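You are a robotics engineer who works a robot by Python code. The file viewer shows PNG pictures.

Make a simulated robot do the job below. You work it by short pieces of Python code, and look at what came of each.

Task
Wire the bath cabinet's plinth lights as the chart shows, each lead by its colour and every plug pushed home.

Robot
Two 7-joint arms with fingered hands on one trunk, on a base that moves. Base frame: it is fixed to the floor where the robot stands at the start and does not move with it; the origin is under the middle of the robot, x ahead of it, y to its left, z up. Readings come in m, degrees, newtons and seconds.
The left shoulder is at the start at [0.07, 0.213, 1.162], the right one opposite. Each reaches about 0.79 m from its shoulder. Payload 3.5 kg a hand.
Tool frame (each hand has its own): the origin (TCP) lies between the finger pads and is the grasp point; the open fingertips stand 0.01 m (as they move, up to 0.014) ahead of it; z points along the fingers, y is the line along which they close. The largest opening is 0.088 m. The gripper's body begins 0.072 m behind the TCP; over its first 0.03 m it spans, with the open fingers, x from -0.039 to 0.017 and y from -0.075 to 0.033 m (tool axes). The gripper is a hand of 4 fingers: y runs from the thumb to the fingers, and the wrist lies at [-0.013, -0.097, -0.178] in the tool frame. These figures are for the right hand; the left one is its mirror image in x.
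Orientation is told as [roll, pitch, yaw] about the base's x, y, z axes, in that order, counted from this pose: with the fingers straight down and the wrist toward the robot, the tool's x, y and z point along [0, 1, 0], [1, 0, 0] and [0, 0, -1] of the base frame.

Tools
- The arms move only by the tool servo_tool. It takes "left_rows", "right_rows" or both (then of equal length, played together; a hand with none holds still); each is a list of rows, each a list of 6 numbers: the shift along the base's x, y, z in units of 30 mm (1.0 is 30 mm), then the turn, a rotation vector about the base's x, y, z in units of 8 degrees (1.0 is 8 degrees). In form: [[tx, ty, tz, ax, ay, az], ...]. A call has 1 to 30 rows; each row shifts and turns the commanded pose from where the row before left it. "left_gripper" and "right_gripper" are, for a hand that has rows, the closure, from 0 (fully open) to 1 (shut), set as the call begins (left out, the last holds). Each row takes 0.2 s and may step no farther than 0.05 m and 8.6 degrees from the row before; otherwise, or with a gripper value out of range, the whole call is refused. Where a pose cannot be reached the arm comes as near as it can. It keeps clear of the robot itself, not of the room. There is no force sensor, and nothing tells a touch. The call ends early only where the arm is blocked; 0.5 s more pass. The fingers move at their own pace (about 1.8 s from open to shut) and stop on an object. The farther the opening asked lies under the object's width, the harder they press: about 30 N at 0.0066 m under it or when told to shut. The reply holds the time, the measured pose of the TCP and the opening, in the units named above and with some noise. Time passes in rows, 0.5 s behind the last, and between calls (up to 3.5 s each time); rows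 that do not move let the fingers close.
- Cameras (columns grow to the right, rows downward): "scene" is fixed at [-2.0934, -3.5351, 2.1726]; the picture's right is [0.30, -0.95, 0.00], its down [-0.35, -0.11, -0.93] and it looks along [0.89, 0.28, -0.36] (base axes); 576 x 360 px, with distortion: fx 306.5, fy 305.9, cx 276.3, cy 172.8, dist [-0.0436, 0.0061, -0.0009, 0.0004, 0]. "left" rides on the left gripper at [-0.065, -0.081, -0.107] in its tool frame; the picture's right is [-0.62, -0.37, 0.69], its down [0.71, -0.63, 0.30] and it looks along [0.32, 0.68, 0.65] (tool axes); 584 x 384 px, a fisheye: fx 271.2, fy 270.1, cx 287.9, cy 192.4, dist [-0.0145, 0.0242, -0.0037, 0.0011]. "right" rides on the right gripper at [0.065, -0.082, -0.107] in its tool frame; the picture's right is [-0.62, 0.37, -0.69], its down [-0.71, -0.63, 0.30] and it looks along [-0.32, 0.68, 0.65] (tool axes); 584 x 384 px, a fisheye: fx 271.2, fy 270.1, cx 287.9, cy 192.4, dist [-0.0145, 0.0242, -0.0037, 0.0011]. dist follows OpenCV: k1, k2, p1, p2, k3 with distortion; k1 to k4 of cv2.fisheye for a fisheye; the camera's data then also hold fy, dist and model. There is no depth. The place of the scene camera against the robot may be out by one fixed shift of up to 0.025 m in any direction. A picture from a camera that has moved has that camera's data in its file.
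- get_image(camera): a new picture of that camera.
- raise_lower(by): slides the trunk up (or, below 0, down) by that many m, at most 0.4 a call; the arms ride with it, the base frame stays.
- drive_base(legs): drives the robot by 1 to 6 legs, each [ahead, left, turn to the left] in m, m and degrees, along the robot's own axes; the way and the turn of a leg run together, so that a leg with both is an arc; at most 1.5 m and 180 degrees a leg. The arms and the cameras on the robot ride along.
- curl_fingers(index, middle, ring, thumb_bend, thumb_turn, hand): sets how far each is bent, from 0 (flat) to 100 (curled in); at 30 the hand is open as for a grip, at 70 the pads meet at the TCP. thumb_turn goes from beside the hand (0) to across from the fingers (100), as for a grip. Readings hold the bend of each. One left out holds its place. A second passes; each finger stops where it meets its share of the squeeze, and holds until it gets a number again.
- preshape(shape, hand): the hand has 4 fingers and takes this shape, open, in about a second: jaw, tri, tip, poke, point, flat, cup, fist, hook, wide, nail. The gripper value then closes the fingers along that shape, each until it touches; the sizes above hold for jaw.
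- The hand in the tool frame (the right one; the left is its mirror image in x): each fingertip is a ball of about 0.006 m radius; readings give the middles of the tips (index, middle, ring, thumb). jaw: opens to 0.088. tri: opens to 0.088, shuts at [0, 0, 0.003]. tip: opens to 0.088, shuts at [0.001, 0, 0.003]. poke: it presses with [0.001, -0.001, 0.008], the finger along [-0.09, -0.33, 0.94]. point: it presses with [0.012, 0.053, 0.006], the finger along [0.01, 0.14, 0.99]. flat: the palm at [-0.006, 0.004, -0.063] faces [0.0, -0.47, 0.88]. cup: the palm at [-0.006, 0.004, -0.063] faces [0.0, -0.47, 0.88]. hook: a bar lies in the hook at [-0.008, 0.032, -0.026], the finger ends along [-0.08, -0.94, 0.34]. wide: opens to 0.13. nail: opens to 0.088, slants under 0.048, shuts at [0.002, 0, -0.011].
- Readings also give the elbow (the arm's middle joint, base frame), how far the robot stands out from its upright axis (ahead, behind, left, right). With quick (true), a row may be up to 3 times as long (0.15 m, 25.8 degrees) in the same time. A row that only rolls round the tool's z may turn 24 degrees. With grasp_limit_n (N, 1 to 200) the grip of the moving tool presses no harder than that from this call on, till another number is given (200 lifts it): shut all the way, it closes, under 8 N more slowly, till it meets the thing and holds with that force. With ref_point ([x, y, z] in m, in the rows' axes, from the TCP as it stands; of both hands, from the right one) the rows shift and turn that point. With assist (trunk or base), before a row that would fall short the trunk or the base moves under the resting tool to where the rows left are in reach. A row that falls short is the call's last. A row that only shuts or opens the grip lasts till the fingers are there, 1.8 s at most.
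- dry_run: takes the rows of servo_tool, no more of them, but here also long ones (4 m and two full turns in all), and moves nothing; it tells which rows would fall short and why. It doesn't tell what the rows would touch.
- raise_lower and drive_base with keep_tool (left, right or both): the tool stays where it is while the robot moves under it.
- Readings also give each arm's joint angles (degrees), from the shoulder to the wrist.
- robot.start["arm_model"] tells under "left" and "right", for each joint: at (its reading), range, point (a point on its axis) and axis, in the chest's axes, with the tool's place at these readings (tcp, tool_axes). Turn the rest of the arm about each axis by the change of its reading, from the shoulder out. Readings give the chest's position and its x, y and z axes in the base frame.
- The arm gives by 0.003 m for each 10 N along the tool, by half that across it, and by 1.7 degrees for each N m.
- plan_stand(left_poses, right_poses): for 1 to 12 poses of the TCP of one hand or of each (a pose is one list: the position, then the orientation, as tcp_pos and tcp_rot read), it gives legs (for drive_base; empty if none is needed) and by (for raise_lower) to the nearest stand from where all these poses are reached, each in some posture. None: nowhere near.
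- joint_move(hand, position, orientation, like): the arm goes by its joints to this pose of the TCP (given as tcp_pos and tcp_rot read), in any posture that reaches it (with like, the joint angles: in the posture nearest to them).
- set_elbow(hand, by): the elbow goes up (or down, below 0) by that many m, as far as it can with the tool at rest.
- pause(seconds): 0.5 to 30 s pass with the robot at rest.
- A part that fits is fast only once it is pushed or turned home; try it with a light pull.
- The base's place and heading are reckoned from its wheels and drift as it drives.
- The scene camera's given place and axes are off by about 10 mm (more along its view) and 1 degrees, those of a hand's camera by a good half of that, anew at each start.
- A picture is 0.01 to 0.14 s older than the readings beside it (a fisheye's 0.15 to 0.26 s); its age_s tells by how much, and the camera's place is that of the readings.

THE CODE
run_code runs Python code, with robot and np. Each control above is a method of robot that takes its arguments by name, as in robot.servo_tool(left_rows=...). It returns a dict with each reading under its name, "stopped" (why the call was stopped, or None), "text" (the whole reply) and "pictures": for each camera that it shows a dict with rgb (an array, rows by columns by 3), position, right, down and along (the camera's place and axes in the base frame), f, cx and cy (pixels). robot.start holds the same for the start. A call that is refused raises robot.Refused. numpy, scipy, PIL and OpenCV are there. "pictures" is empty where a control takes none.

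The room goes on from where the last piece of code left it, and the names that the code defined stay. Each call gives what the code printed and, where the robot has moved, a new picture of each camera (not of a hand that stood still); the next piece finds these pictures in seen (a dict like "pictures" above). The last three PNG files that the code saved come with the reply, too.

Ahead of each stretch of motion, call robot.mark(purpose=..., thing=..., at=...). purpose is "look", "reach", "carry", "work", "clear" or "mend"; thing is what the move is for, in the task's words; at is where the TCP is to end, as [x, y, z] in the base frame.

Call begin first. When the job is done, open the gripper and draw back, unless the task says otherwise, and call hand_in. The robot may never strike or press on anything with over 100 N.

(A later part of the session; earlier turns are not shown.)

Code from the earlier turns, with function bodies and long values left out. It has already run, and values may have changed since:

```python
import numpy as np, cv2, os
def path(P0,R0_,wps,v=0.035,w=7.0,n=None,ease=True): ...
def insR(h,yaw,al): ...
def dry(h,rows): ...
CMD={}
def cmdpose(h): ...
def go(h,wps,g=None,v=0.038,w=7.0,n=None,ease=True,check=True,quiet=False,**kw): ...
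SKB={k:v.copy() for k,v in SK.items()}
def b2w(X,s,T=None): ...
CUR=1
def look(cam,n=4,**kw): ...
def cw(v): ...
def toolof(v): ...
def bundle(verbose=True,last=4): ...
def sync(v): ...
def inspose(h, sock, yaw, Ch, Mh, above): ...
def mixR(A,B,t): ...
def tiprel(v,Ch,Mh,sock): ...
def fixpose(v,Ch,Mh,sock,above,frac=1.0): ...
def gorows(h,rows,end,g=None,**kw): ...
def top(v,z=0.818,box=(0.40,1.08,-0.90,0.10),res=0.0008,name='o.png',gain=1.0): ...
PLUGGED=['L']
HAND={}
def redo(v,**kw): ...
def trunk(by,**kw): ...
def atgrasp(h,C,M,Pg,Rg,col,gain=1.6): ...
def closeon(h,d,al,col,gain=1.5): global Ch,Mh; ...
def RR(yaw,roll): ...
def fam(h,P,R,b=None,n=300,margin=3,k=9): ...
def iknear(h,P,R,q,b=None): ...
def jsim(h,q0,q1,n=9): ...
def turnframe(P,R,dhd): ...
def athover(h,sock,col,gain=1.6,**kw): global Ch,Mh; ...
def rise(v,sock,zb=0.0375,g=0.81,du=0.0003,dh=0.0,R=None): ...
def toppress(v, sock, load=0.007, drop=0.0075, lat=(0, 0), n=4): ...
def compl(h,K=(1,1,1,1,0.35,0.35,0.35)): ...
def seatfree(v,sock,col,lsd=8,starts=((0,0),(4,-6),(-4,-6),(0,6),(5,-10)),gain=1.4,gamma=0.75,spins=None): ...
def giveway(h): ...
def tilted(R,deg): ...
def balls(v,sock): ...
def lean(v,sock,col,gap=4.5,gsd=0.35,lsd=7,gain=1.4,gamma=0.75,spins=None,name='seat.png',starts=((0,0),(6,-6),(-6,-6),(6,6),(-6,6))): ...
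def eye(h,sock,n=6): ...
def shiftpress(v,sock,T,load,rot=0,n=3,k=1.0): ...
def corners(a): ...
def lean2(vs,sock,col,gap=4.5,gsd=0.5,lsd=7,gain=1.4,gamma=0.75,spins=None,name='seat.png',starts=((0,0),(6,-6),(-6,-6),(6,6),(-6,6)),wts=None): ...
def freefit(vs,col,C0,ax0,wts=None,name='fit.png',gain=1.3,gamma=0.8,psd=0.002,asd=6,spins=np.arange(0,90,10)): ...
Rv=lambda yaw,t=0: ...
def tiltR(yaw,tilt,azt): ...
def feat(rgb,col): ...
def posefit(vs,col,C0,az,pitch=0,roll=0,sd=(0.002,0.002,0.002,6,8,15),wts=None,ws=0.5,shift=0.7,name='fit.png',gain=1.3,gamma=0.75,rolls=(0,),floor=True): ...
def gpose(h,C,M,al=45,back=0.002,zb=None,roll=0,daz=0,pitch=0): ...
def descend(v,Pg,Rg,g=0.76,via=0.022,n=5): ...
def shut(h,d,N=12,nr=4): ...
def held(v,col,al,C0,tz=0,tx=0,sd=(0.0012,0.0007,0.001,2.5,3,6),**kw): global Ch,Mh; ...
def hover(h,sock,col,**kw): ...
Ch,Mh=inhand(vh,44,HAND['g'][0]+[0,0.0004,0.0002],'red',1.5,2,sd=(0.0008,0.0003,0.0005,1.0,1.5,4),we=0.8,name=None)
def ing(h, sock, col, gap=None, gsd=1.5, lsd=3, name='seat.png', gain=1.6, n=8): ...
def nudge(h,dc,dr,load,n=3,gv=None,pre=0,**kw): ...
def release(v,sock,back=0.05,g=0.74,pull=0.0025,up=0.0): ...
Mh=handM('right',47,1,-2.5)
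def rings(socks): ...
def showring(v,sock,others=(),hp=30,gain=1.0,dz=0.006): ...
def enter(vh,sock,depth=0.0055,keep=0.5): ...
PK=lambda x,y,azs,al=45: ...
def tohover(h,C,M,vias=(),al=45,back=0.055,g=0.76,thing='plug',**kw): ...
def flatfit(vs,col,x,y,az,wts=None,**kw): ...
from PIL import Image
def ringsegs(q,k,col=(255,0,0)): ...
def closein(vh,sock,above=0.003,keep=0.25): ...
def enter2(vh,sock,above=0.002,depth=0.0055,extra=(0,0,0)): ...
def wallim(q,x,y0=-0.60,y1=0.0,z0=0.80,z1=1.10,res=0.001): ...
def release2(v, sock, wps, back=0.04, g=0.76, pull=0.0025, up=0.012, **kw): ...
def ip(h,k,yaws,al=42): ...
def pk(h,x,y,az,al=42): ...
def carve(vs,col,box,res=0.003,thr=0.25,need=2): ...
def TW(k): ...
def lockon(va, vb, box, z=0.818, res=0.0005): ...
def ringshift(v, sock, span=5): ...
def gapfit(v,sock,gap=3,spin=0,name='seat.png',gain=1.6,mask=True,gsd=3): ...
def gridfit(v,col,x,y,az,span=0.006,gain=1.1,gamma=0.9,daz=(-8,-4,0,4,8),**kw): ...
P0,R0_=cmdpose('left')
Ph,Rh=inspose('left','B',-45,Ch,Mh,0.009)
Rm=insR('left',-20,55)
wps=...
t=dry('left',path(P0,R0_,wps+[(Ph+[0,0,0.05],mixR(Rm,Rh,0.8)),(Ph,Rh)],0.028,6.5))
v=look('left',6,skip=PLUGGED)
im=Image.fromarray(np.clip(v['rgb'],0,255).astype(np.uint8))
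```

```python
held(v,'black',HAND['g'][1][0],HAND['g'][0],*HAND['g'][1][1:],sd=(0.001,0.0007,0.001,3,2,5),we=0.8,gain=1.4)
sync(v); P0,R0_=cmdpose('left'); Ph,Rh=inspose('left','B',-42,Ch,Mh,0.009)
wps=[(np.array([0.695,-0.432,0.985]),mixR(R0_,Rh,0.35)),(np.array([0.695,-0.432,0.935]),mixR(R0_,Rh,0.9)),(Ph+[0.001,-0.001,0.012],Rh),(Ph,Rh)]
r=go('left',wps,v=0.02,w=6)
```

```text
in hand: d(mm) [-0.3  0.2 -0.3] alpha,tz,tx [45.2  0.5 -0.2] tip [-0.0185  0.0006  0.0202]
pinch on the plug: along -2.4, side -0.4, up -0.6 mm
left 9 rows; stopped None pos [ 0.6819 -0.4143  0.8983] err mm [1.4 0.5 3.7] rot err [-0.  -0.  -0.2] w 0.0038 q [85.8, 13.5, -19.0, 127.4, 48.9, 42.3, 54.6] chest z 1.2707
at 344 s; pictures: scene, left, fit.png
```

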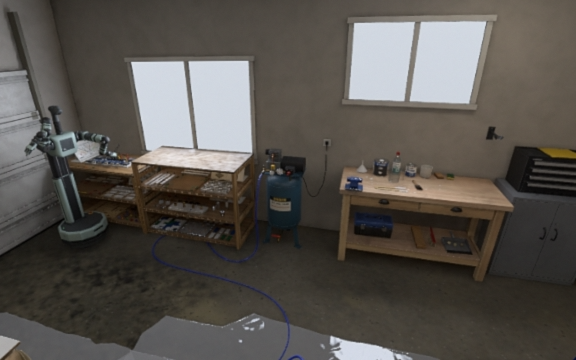

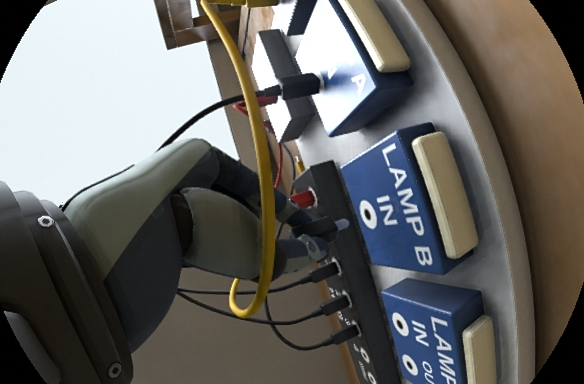

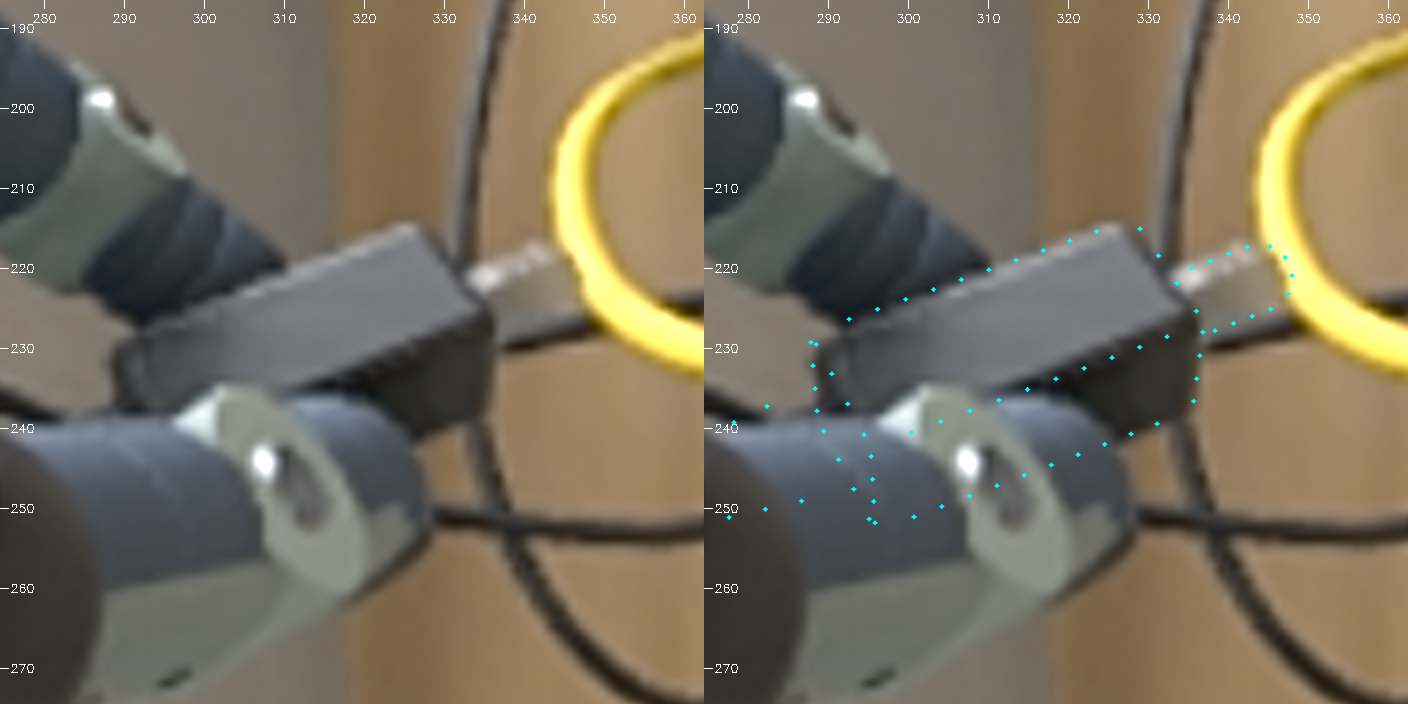

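```python
vh=hover('left','B','black'); showring(vh,'B',hp=50,gain=1.0)
```

```text
left 4 ['COUT', 'CIN', 'B', '4']
('left', [-4.2, 3.9, 0.8], [-0.22, -0.23, 0.18]) ('right', [1.2, -0.1, 3.5], [0.67, -0.56, -0.22]) sd [[0.2, 0.2, 0.3], [0.2, 0.2, 0.2]]
stand 10 [ 2.5  39.11  3.33] z 0.8582
  left 10 4 rms 0.05 max 0.09 [-0.9  0.1 -0.8] [-0.02  0.05 -0.  ]
in hand: d(mm) [ 0.1 -0.3 -0.4] alpha,tz,tx [47.4 -0.7 -2.9] tip [-0.0177 -0.0001  0.0212]
pinch on the plug: along -2.5, side -0.2, up -0.4 mm
tip - socket (mm) [-0.6  0.8 12.3] axis [ 0.008  0.042 -0.999]
uhz: index [ 9.5  0.2 37.1] thumb [-10.3   0.1  38.4] mid [-0.4  0.1 37.8] | tool [-0.4 10.1  3.2] [ 0.4 -9.7  2.5] | hand-cmd xyz [-0.6 -0.6  3.4]
at 344 s; pictures: fit.png, t.png
```

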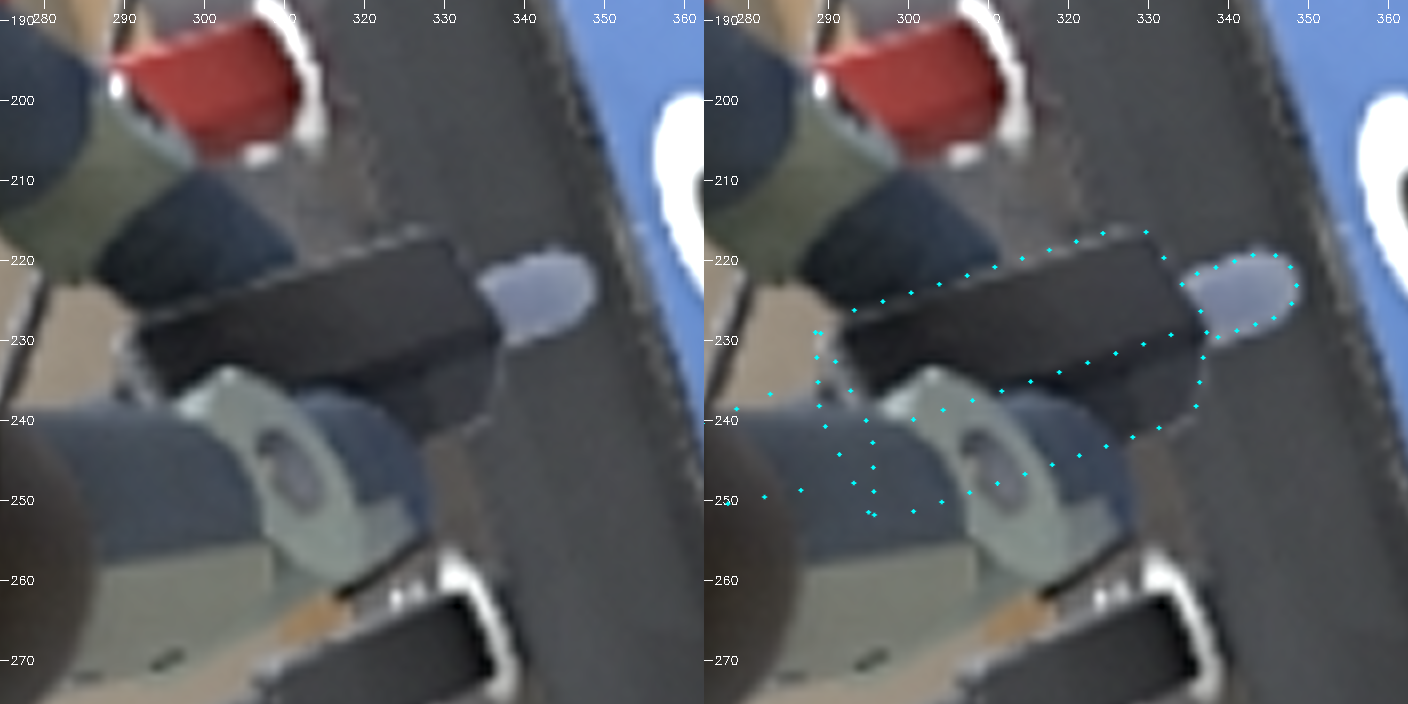

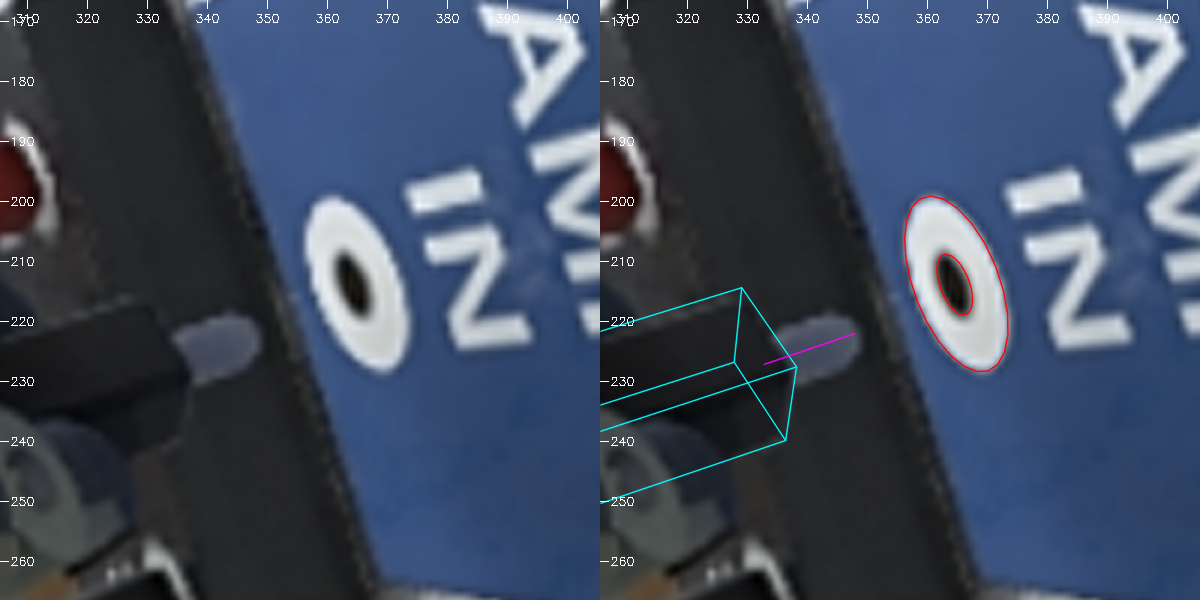

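```python
r=enter(vh,'B',keep=0.0)
```

```text
left 5 rows; stopped None pos [ 0.6816 -0.4134  0.8824] err mm [0.8 1.6 2.1] rot err [ 0.1 -0.7  0. ] w 0.0042 q [81.9, 13.9, -17.7, 124.5, 50.5, 43.3, 58.5] chest z 1.2713
at 346 s; pictures: scene, left
```

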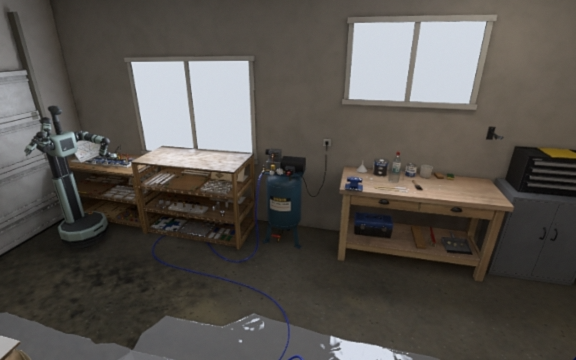

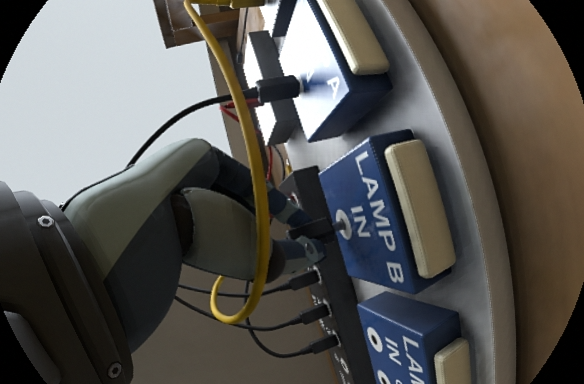

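```python
v=ing('left','B','black',gain=1.5,name=None); a=gapfit(v,'B',gap=6)
```

```text
left 2 ['CIN', '4']
uhz: index [10.  -0.6 21.4] thumb [-9.  -1.2 22.3] mid [ 0.5 -0.9 21.9] | tool [-0.4 10.1  3.2] [ 0.8 -8.9  2.7] | hand-cmd xyz [-0.   0.1  1.8]
tip - socket (mm) [ 0.3  0.1 -3.7] axis [ 0.009  0.003 -1.   ]
GAP 5.7 lean across (toward index) 0.4 along ray -1.8 spin 3 | hand offset across/along mm 0.0 0.3
Traceback (most recent call last):
  File "code335", line 1, in <module>
    v=ing('left','B','black',gain=1.5,name=None); a=gapfit(v,'B',gap=6)
  File "code182", line 16, in ing
    sheet([zoom(q,C,44,7,segs=sg,gain=gain,gamma=0.75) for sg in (None,plugsegs(C,M))],name); v['a']=a; v['d']=d
    ~~~~~^^^^^^^^^^^^^^^^^^^^^^^^^^^^^^^^^^^^^^^^^^^^^^^^^^^^^^^^^^^^^^^^^^^^^^^^^^^^^^^^^^^
  File "code16", line 24, in sheet
    Image.fromarray(S).save(name)
    ~~~~~~~~~~~~~~~~~~~~~~~^^^^^^
ValueError: unknown file extension:
at 346 s; pictures: none, as the robot has not moved
```

```python
r=nudge('left',-0.3,1.5,12,n=6,pre=1,g=1.0,grasp_limit_n=22)
```

```text
left 7 rows; stopped None pos [ 0.6792 -0.4172  0.8736] err [ 2.  -1.2  5.3] w 0.003 q [80.5, 13.3, -16.6, 123.0, 51.8, 42.2, 59.6] chest z 1.2694
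at 348 s; pictures: scene, left
```

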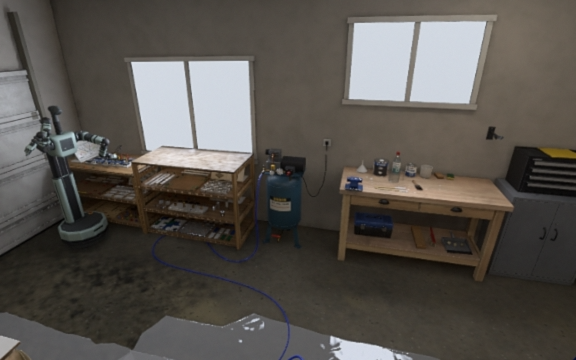

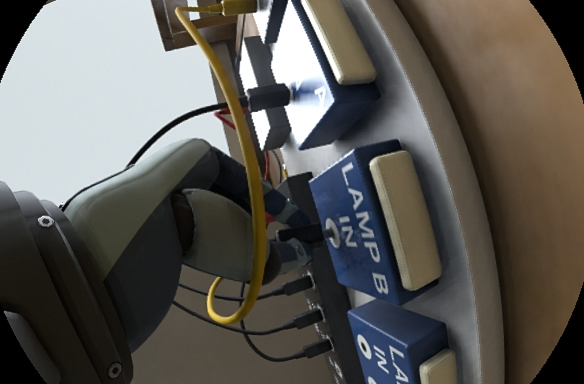

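```python
v=ing('left','B','black',gain=1.5,name='t.png'); a=gapfit(v,'B',gap=2.5,gain=2.0)
```

```text
left 1 ['CIN']
uhz: index [10.6  0.7 14.6] thumb [-6.4 -1.6 21.6] mid [ 2.1 -0.5 18.1] | tool [ 1.  10.1  4.1] [ 7.8 -6.7  0.3] | hand-cmd xyz [ 2.1 -1.6  6.6]
tip - socket (mm) [ -1.   -2.7 -10.9] axis [ 0.017 -0.    -1.   ]
GAP 6.5 lean across (toward index) 5.3 along ray -0.1 spin 14 | hand offset across/along mm 2.3 -1.6
ring shift [0.2 0.9] score 0.60 | GAP 6.5 lean across 5.6 along -0.3 spin 11
at 348 s; pictures: t.png, seat.png
```

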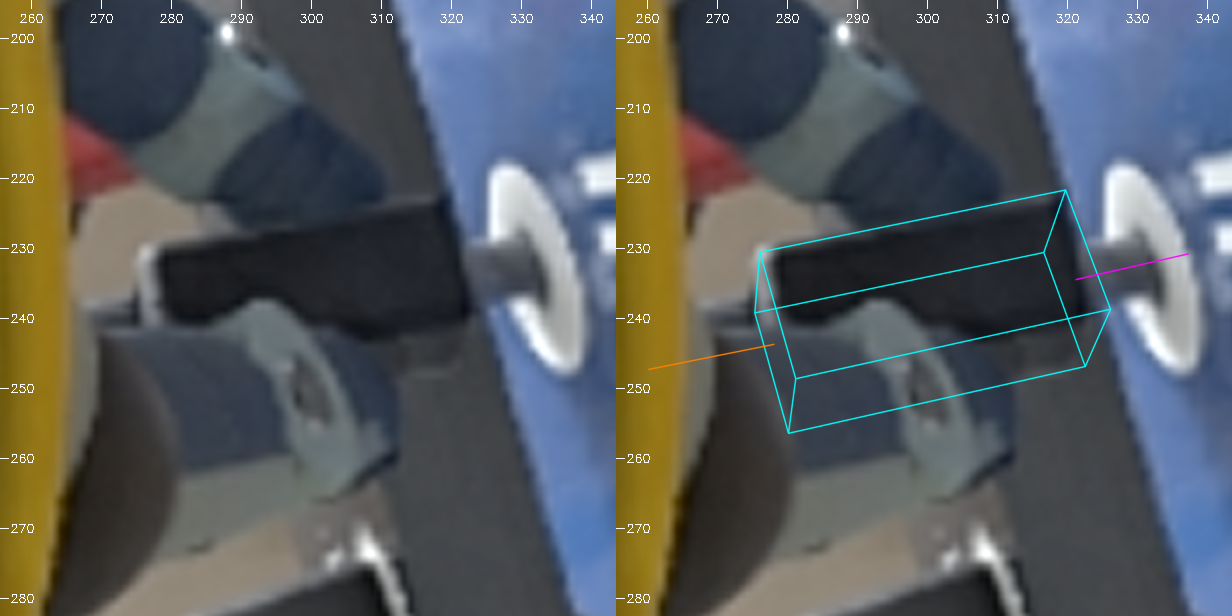

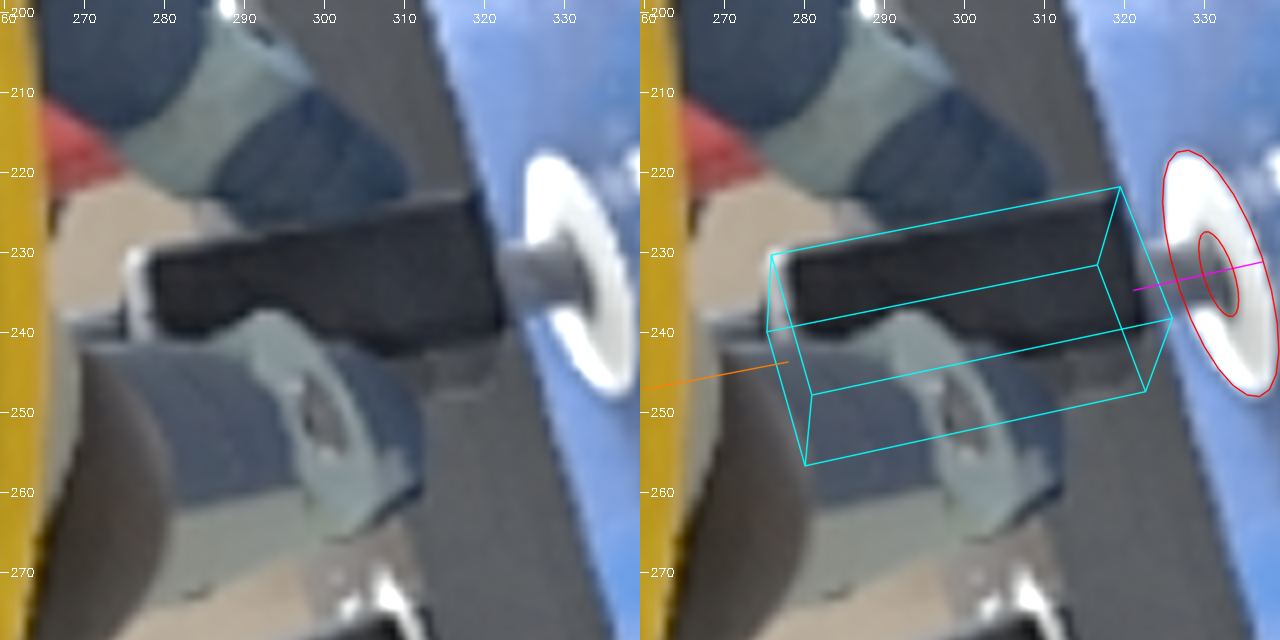

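```python
r=nudge('left',-3.2,0.8,0.5,n=3)
```

```text
left 3 rows; stopped None pos [ 0.6791 -0.4168  0.8749] err [ 2.1 -4.   7.1] w 0.0029 q [79.8, 13.1, -16.3, 123.1, 52.6, 42.5, 60.9] chest z 1.2717
at 349 s; pictures: scene
```

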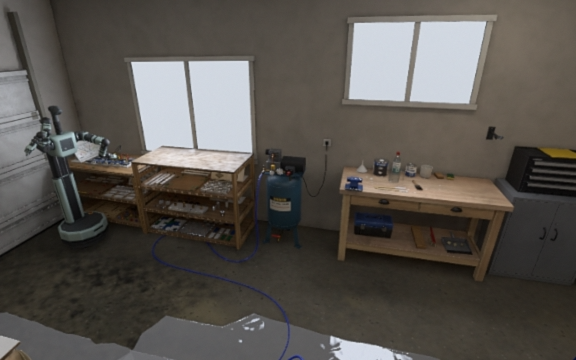

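```python
def ing2(h,sock,gap=3,spin=5,gain=2.0,col='black'):
    v=eye(h,sock,8); d=tiprel(v,Ch,Mh,sock); q=cw(v); S=b2w(SKB[sock],CUR)
    r=(S-q['position'])*[1,1,0]; r/=np.linalg.norm(r); c=np.cross([0,0,1],r); c*=np.sign(c@HAND['u']); HAND['c'],HAND['r']=c,r
    print('hand offset across/along mm %.1f %.1f'%(d@c*1000,d@r*1000)); v['a']=gapfit(v,sock,gap=gap,spin=spin,gain=gain); return v
v=ing2('left','B',gap=4,spin=10)
```

```text
left 1 ['CIN']
uhz: index [10.9  3.1 13.1] thumb [-5.4 -1.3 20.1] mid [ 2.7  0.9 16.6] | tool [-0.5 11.3  3.8] [ 7.8 -4.9  1.4] | hand-cmd xyz [ 0.7 -5.   6.3]
tip - socket (mm) [ -2.5  -2.9 -11.6] axis [ 0.017 -0.003 -1.   ]
hand offset across/along mm 2.3 -3.1
ring shift [0.2 0.5] score 0.58 | GAP 6.5 lean across 6.1 along 0.5 spin 12
at 349 s; pictures: seat.png
```

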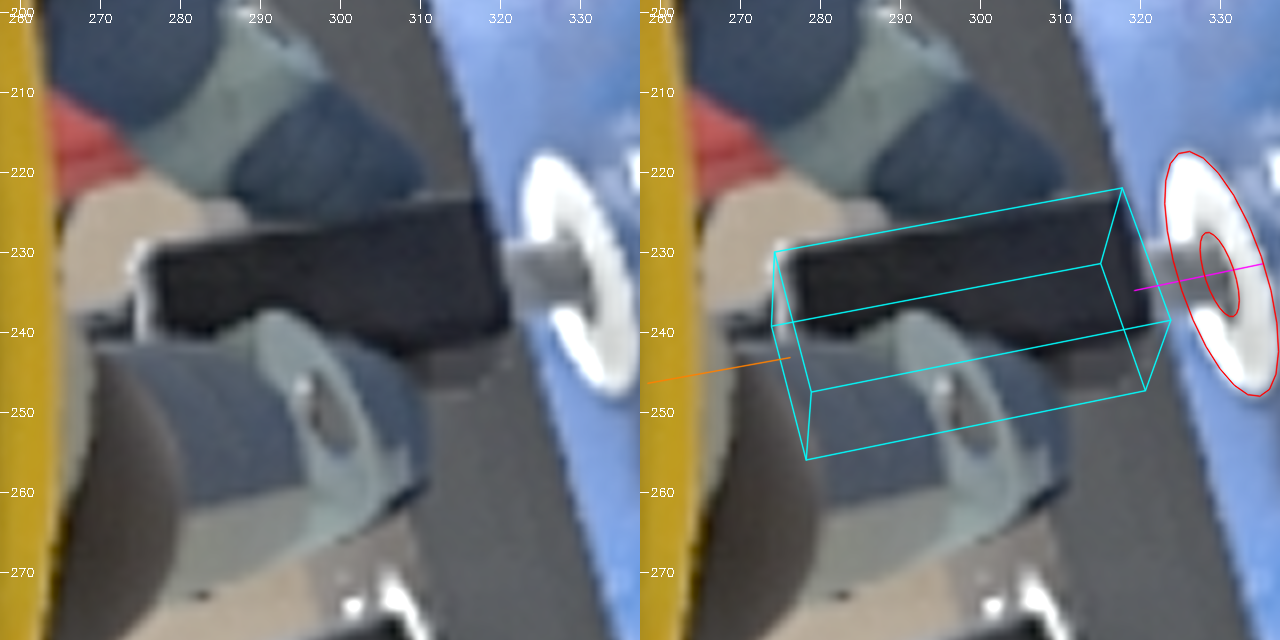

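```python
r=nudge('left',-3.5,2.5,-1.0,n=3,gv=[0,0,1])
```

```text
left 3 rows; stopped None pos [ 0.6796 -0.4144  0.8731] err [ 1.  -5.6  4.3] w 0.0029 q [79.1, 13.3, -16.4, 123.1, 53.0, 43.4, 61.8] chest z 1.271
at 349 s; pictures: scene
```

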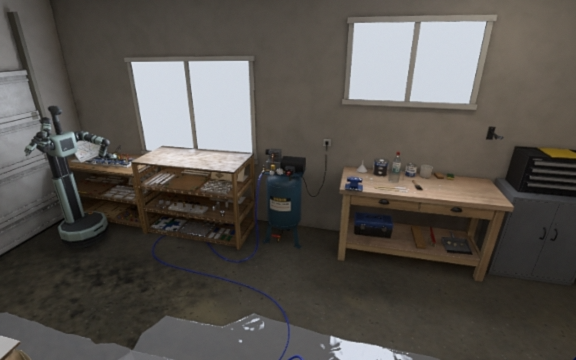

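```python
v=ing2('left','B',gap=4,spin=10)
```

```text
left 1 ['CIN']
uhz: index [ 9.6  1.  11.6] thumb [-5.6 -2.8 20.8] mid [ 2.  -0.9 16.2] | tool [-1.3 11.3  4.1] [ 8.1 -3.6 -0.3] | hand-cmd xyz [-0.3 -6.1  4.5]
tip - socket (mm) [ -1.9  -0.3 -12.4] axis [ 0.016 -0.008 -1.   ]
hand offset across/along mm -0.1 -1.9
ring shift [0.1 0.9] score 0.58 | GAP 6.3 lean across 2.0 along 0.4 spin 14
at 349 s; pictures: seat.png
```

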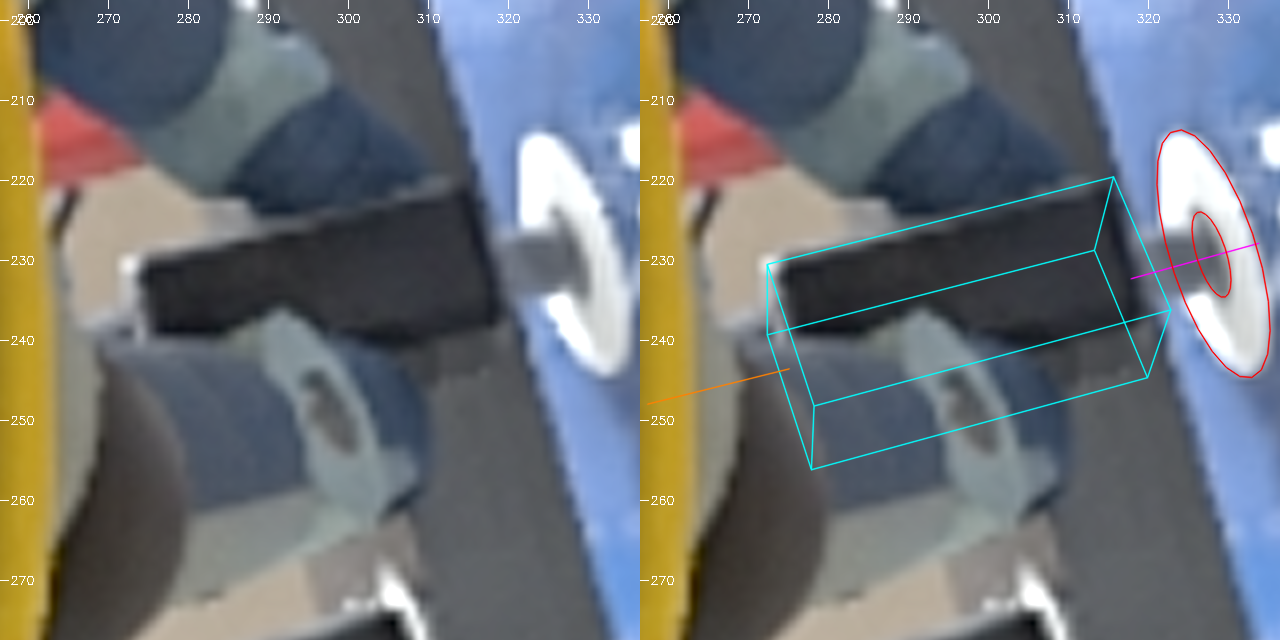

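```python
h='left'; Pt,Rt=toolof(v); P0,R0_=CMD[h]
P2,R2=fixpose(v,Ch,Mh,'B',-0.0035)
robot.mark(purpose='mend',thing='black plug in LAMP B IN',at=list(map(float,P2)))
P1=Pt+np.array([0.0003,0.0015,0.0])
r=go(h,[(P1,R0_)],n=2,ease=False)
rows=[[0.]*6]+path(P1,R0_,[(P2,R0_)],n=3,ease=False)
r=gorows(h,rows,(P2,R0_),g=0.81)
```

```text
left 2 rows; stopped None pos [ 0.6787 -0.4148  0.8752] err mm [ 0.1 -1.5  1.8] rot err [-0.3 -0.6 -0.5] w 0.0027 q [80.2, 13.4, -16.7, 123.4, 51.9, 43.1, 60.4] chest z 1.2722
left 4 rows; stopped None pos [ 0.679  -0.4136  0.8817] err [-1.6  1.2 -0.6] w 0.0166 q [82.0, 13.9, -17.6, 124.8, 50.3, 43.6, 58.5] chest z 1.2718
at 352 s; pictures: scene, left
```

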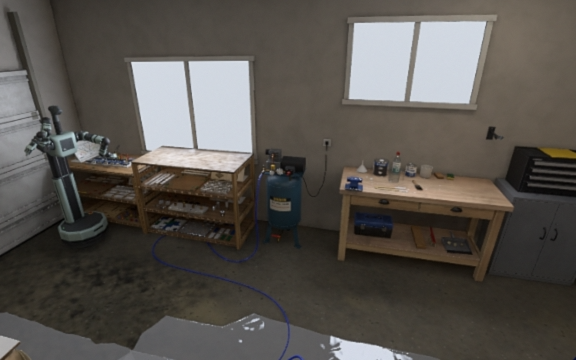

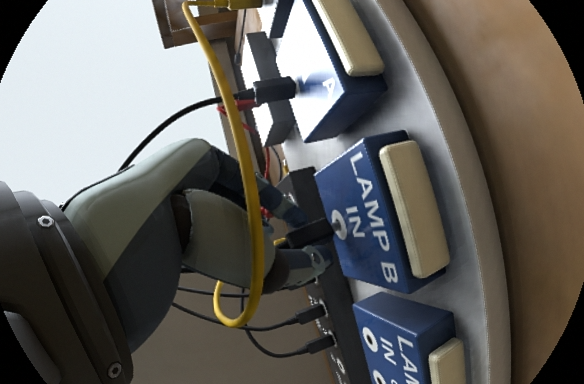

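```python
v=ing2('left','B',gap=6.5,spin=10)
```

```text
left 1 ['CIN']
uhz: index [12.6 -0.6 19.3] thumb [-15.8  -0.7  18.5] mid [-1.6 -0.7 18.9] | tool [-0.3 14.   2.9] [ -0.5 -14.4   3.3] | hand-cmd xyz [-0.7  0.9 -2.6]
tip - socket (mm) [-0.8  0.9 -6.1] axis [-0.001 -0.001 -1.   ]
hand offset across/along mm -1.1 -0.6
ring shift [0.2 0.8] score 0.65 | GAP 5.8 lean across -4.6 along 0.8 spin 18
at 352 s; pictures: seat.png
```

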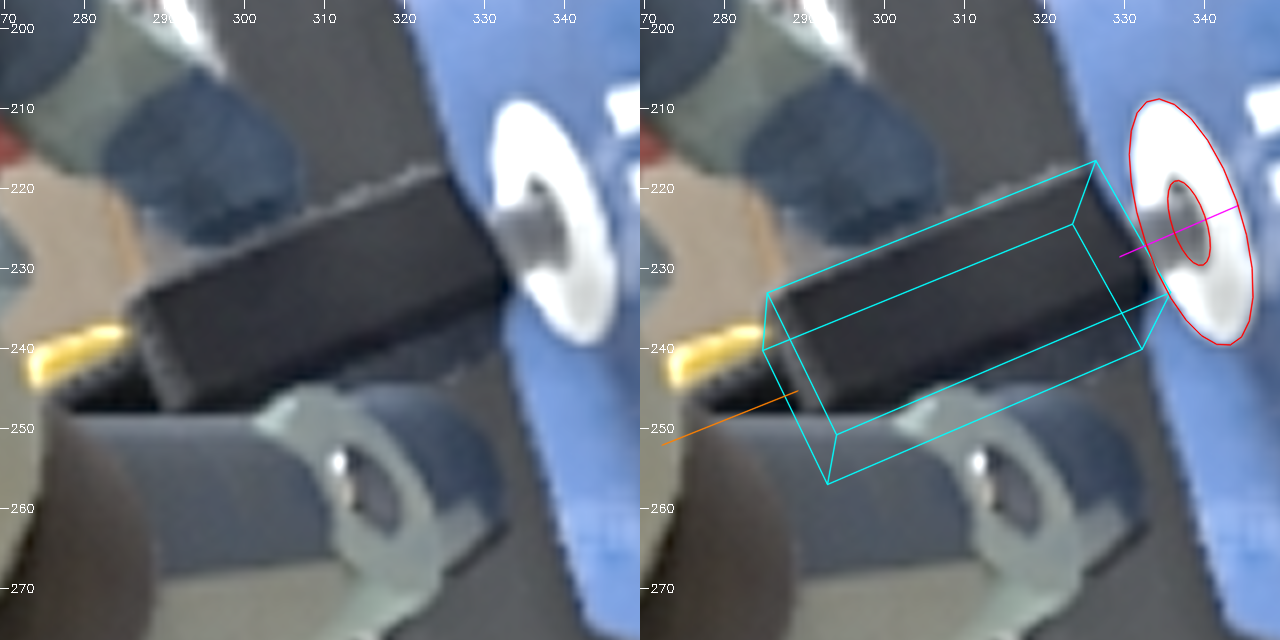

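```python
robot.mark(purpose='work',thing='push plug home in LAMP B IN',at=list(map(float,CMD['left'][0]-[0,0,0.008])))
r=shut('left',[0.0003,-0.0003,0.0015],N=26,nr=3)
```

```text
left 3 rows; stopped None pos [ 0.6801 -0.4146  0.8829] err [-0.8  0.5 -0.9] w 0.0034 q [82.1, 13.8, -17.8, 125.0, 50.5, 43.8, 58.8] chest z 1.2719
at 354 s; pictures: scene, left
```

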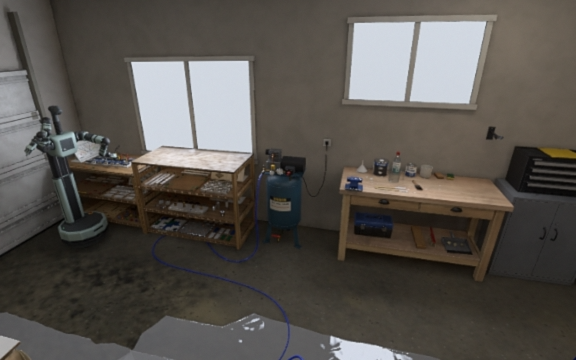

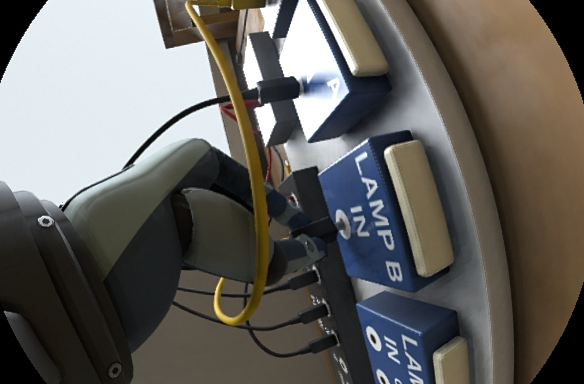

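```python
v=ing2('left','B',gap=6,spin=10)
```

```text
left 2 ['CIN', '4']
uhz: index [ 7.5 -0.8 20.2] thumb [-10.1  -0.7  22.8] mid [-1.3 -0.7 21.5] | tool [-0.9  8.4  4.4] [ 1.  -9.2  2.3] | hand-cmd xyz [-0.8  0.6 -1.6]
tip - socket (mm) [-0.7  0.3 -3.6] axis [ 0.002  0.    -1.   ]
hand offset across/along mm -0.4 -0.6
ring shift [0.1 0.6] score 0.67 | GAP 5.7 lean across -3.1 along 1.7 spin 17
at 354 s; pictures: seat.png
```

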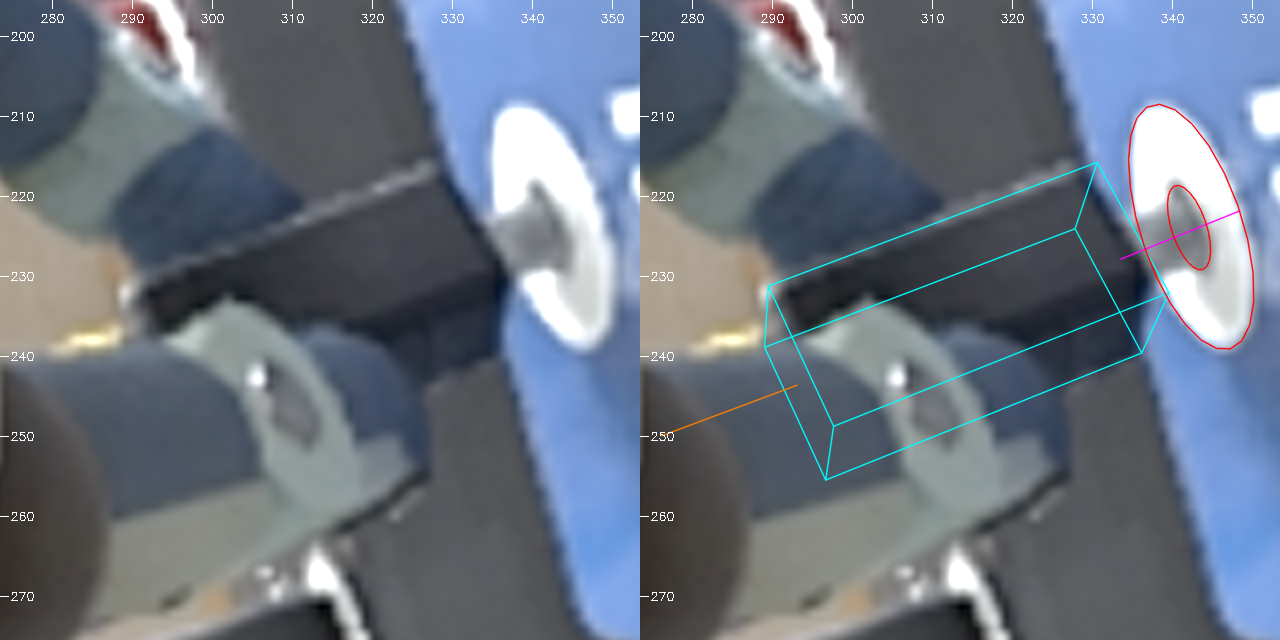

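```python
r=nudge('left',-0.5,0.5,7.5,n=4)
```

```text
left 4 rows; stopped None pos [ 0.68   -0.4145  0.881 ] err [1.9 1.  4.7] w 0.0034 q [81.2, 13.5, -17.1, 124.2, 51.3, 42.9, 59.5] chest z 1.2708
at 355 s; pictures: scene
```

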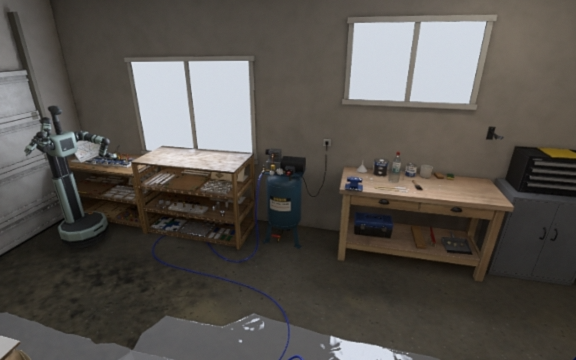

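```python
v=ing2('left','B',gap=4,spin=12)
```

```text
left 0 []
uhz: index [ 7.1  0.7 16.3] thumb [-10.9   0.4  19.5] mid [-1.9  0.6 17.9] | tool [-1.2  8.6  3.9] [ 1.4 -9.3  1.6] | hand-cmd xyz [0.9 0.7 1.8]
tip - socket (mm) [-1.5  0.1 -7.7] axis [ 0.01   0.002 -1.   ]
hand offset across/along mm -0.4 -1.5
ring shift [ 3.3 -0.7] score 0.68 | GAP 5.6 lean across -3.3 along -3.3 spin 16
at 355 s; pictures: seat.png
```

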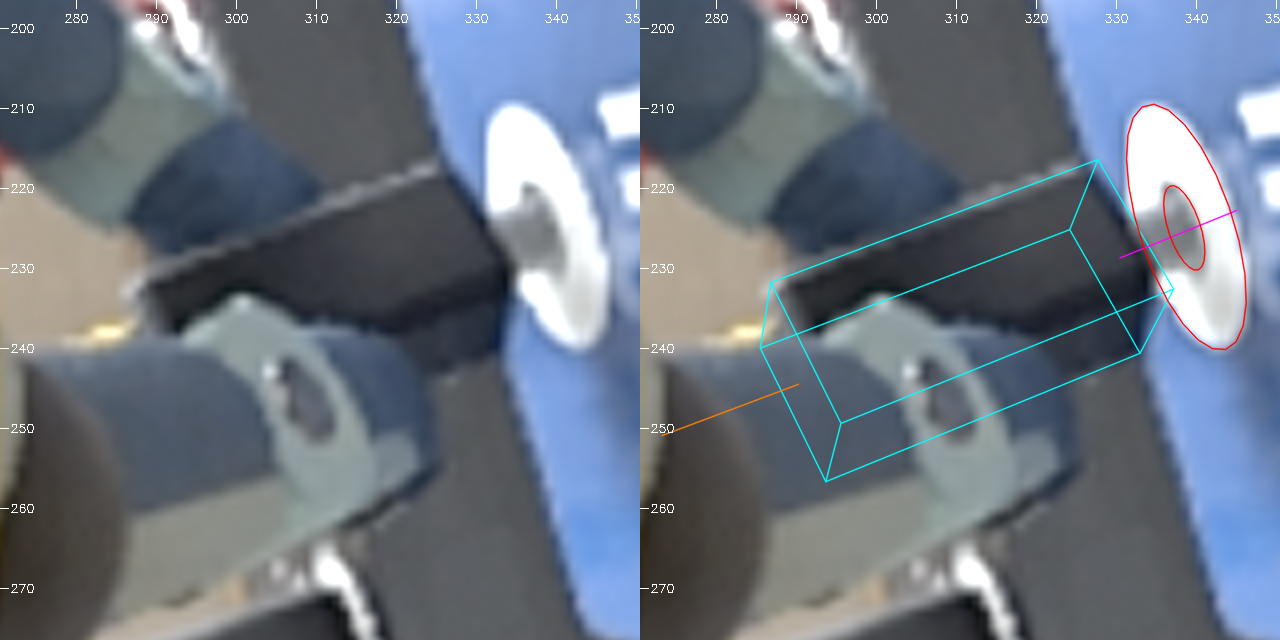

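```python
r=nudge('left',0.8,1.0,4.5,n=3)
```

```text
left 3 rows; stopped None pos [ 0.6786 -0.4147  0.8762] err [1.3 2.  4.4] w 0.0033 q [80.5, 13.3, -16.6, 123.5, 51.6, 42.5, 59.8] chest z 1.2707
at 356 s; pictures: scene, left
```

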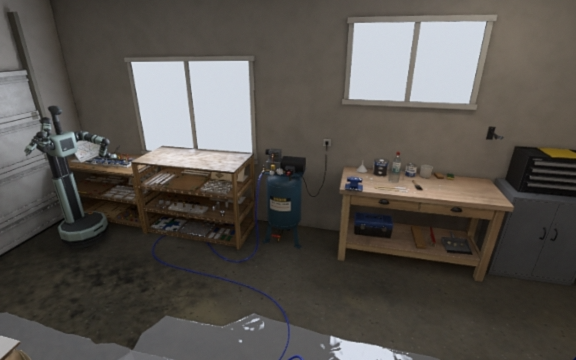

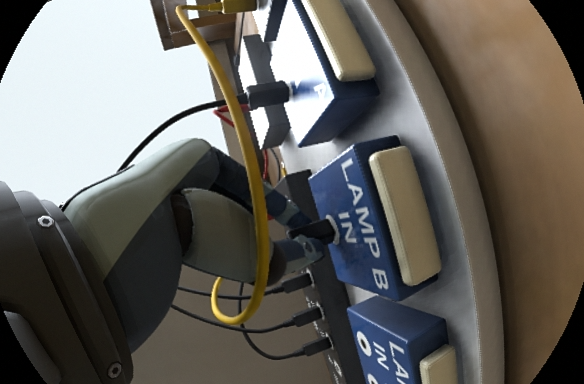

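```python
v=ing2('left','B',gap=3,spin=12)
```

```text
left 1 ['CIN']
uhz: index [ 7.6  0.7 13.3] thumb [-10.4   0.4  16.4] mid [-1.4  0.5 14.8] | tool [-1.2  8.6  3.9] [ 1.4 -9.3  1.6] | hand-cmd xyz [1.9 1.6 3.2]
tip - socket (mm) [ -1.1  -0.2 -10.8] axis [ 0.012  0.003 -1.   ]
hand offset across/along mm -0.1 -1.1
ring shift [0.8 1.2] score 0.40 | GAP 0.5 lean across -1.0 along -0.8 spin 15
at 356 s; pictures: seat.png
```

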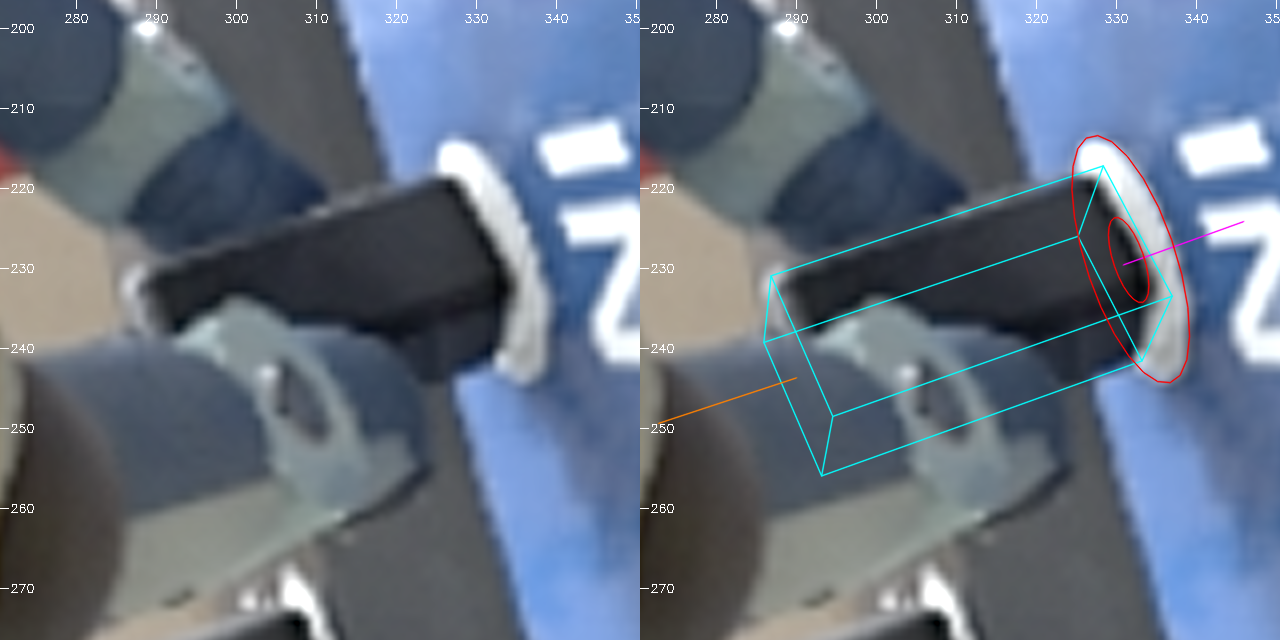

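```python
r=nudge('left',0.0,0.3,2.2,n=2)
```

```text
left 2 rows; stopped None pos [ 0.6779 -0.416   0.8744] err [1.2 0.9 4.8] w 0.003 q [80.3, 13.2, -16.4, 123.1, 51.8, 42.1, 59.8] chest z 1.2715
at 356 s; pictures: scene
```

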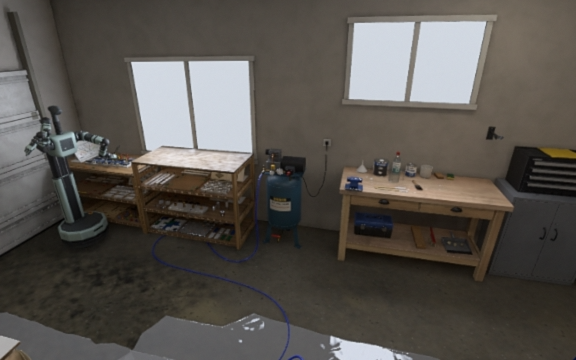

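```python
v=ing2('left','B',gap=1,spin=12)
if v['a'][0]<1.2: release(v,'B',back=0.04,g=0.76,up=0.025,pull=0.002)
```

```text
left 1 ['CIN']
uhz: index [ 6.9  3.4 13.1] thumb [-9.2  2.5 16.3] mid [-1.2  2.9 14.7] | tool [-1.2  8.6  3.9] [ 1.9 -7.4  1.9] | hand-cmd xyz [0.2 0.3 5.2]
tip - socket (mm) [ -3.4  -1.7 -11. ] axis [ 0.013  0.002 -1.   ]
hand offset across/along mm 0.9 -3.7
ring shift [ 0.  -0.2] score 0.40 | GAP -0.4 lean across 1.5 along 3.6 spin 19
left 2 rows; stopped None pos [ 0.6779 -0.4151  0.8755] err mm [ 1.   1.5 -1.3] rot err [-0.1 -0.4 -0.1] w 0.0031 q [80.9, 13.3, -16.7, 123.8, 51.4, 42.7, 59.7] chest z 1.2714
left 6 rows; stopped None pos [ 0.66   -0.4334  0.9282] err [ 1.5  3.  -1.1] w 0.0227 q [92.8, 9.8, -17.9, 134.6, 51.3, 41.4, 58.4] chest z 1.2715
at 359 s; pictures: scene, left, seat.png
```

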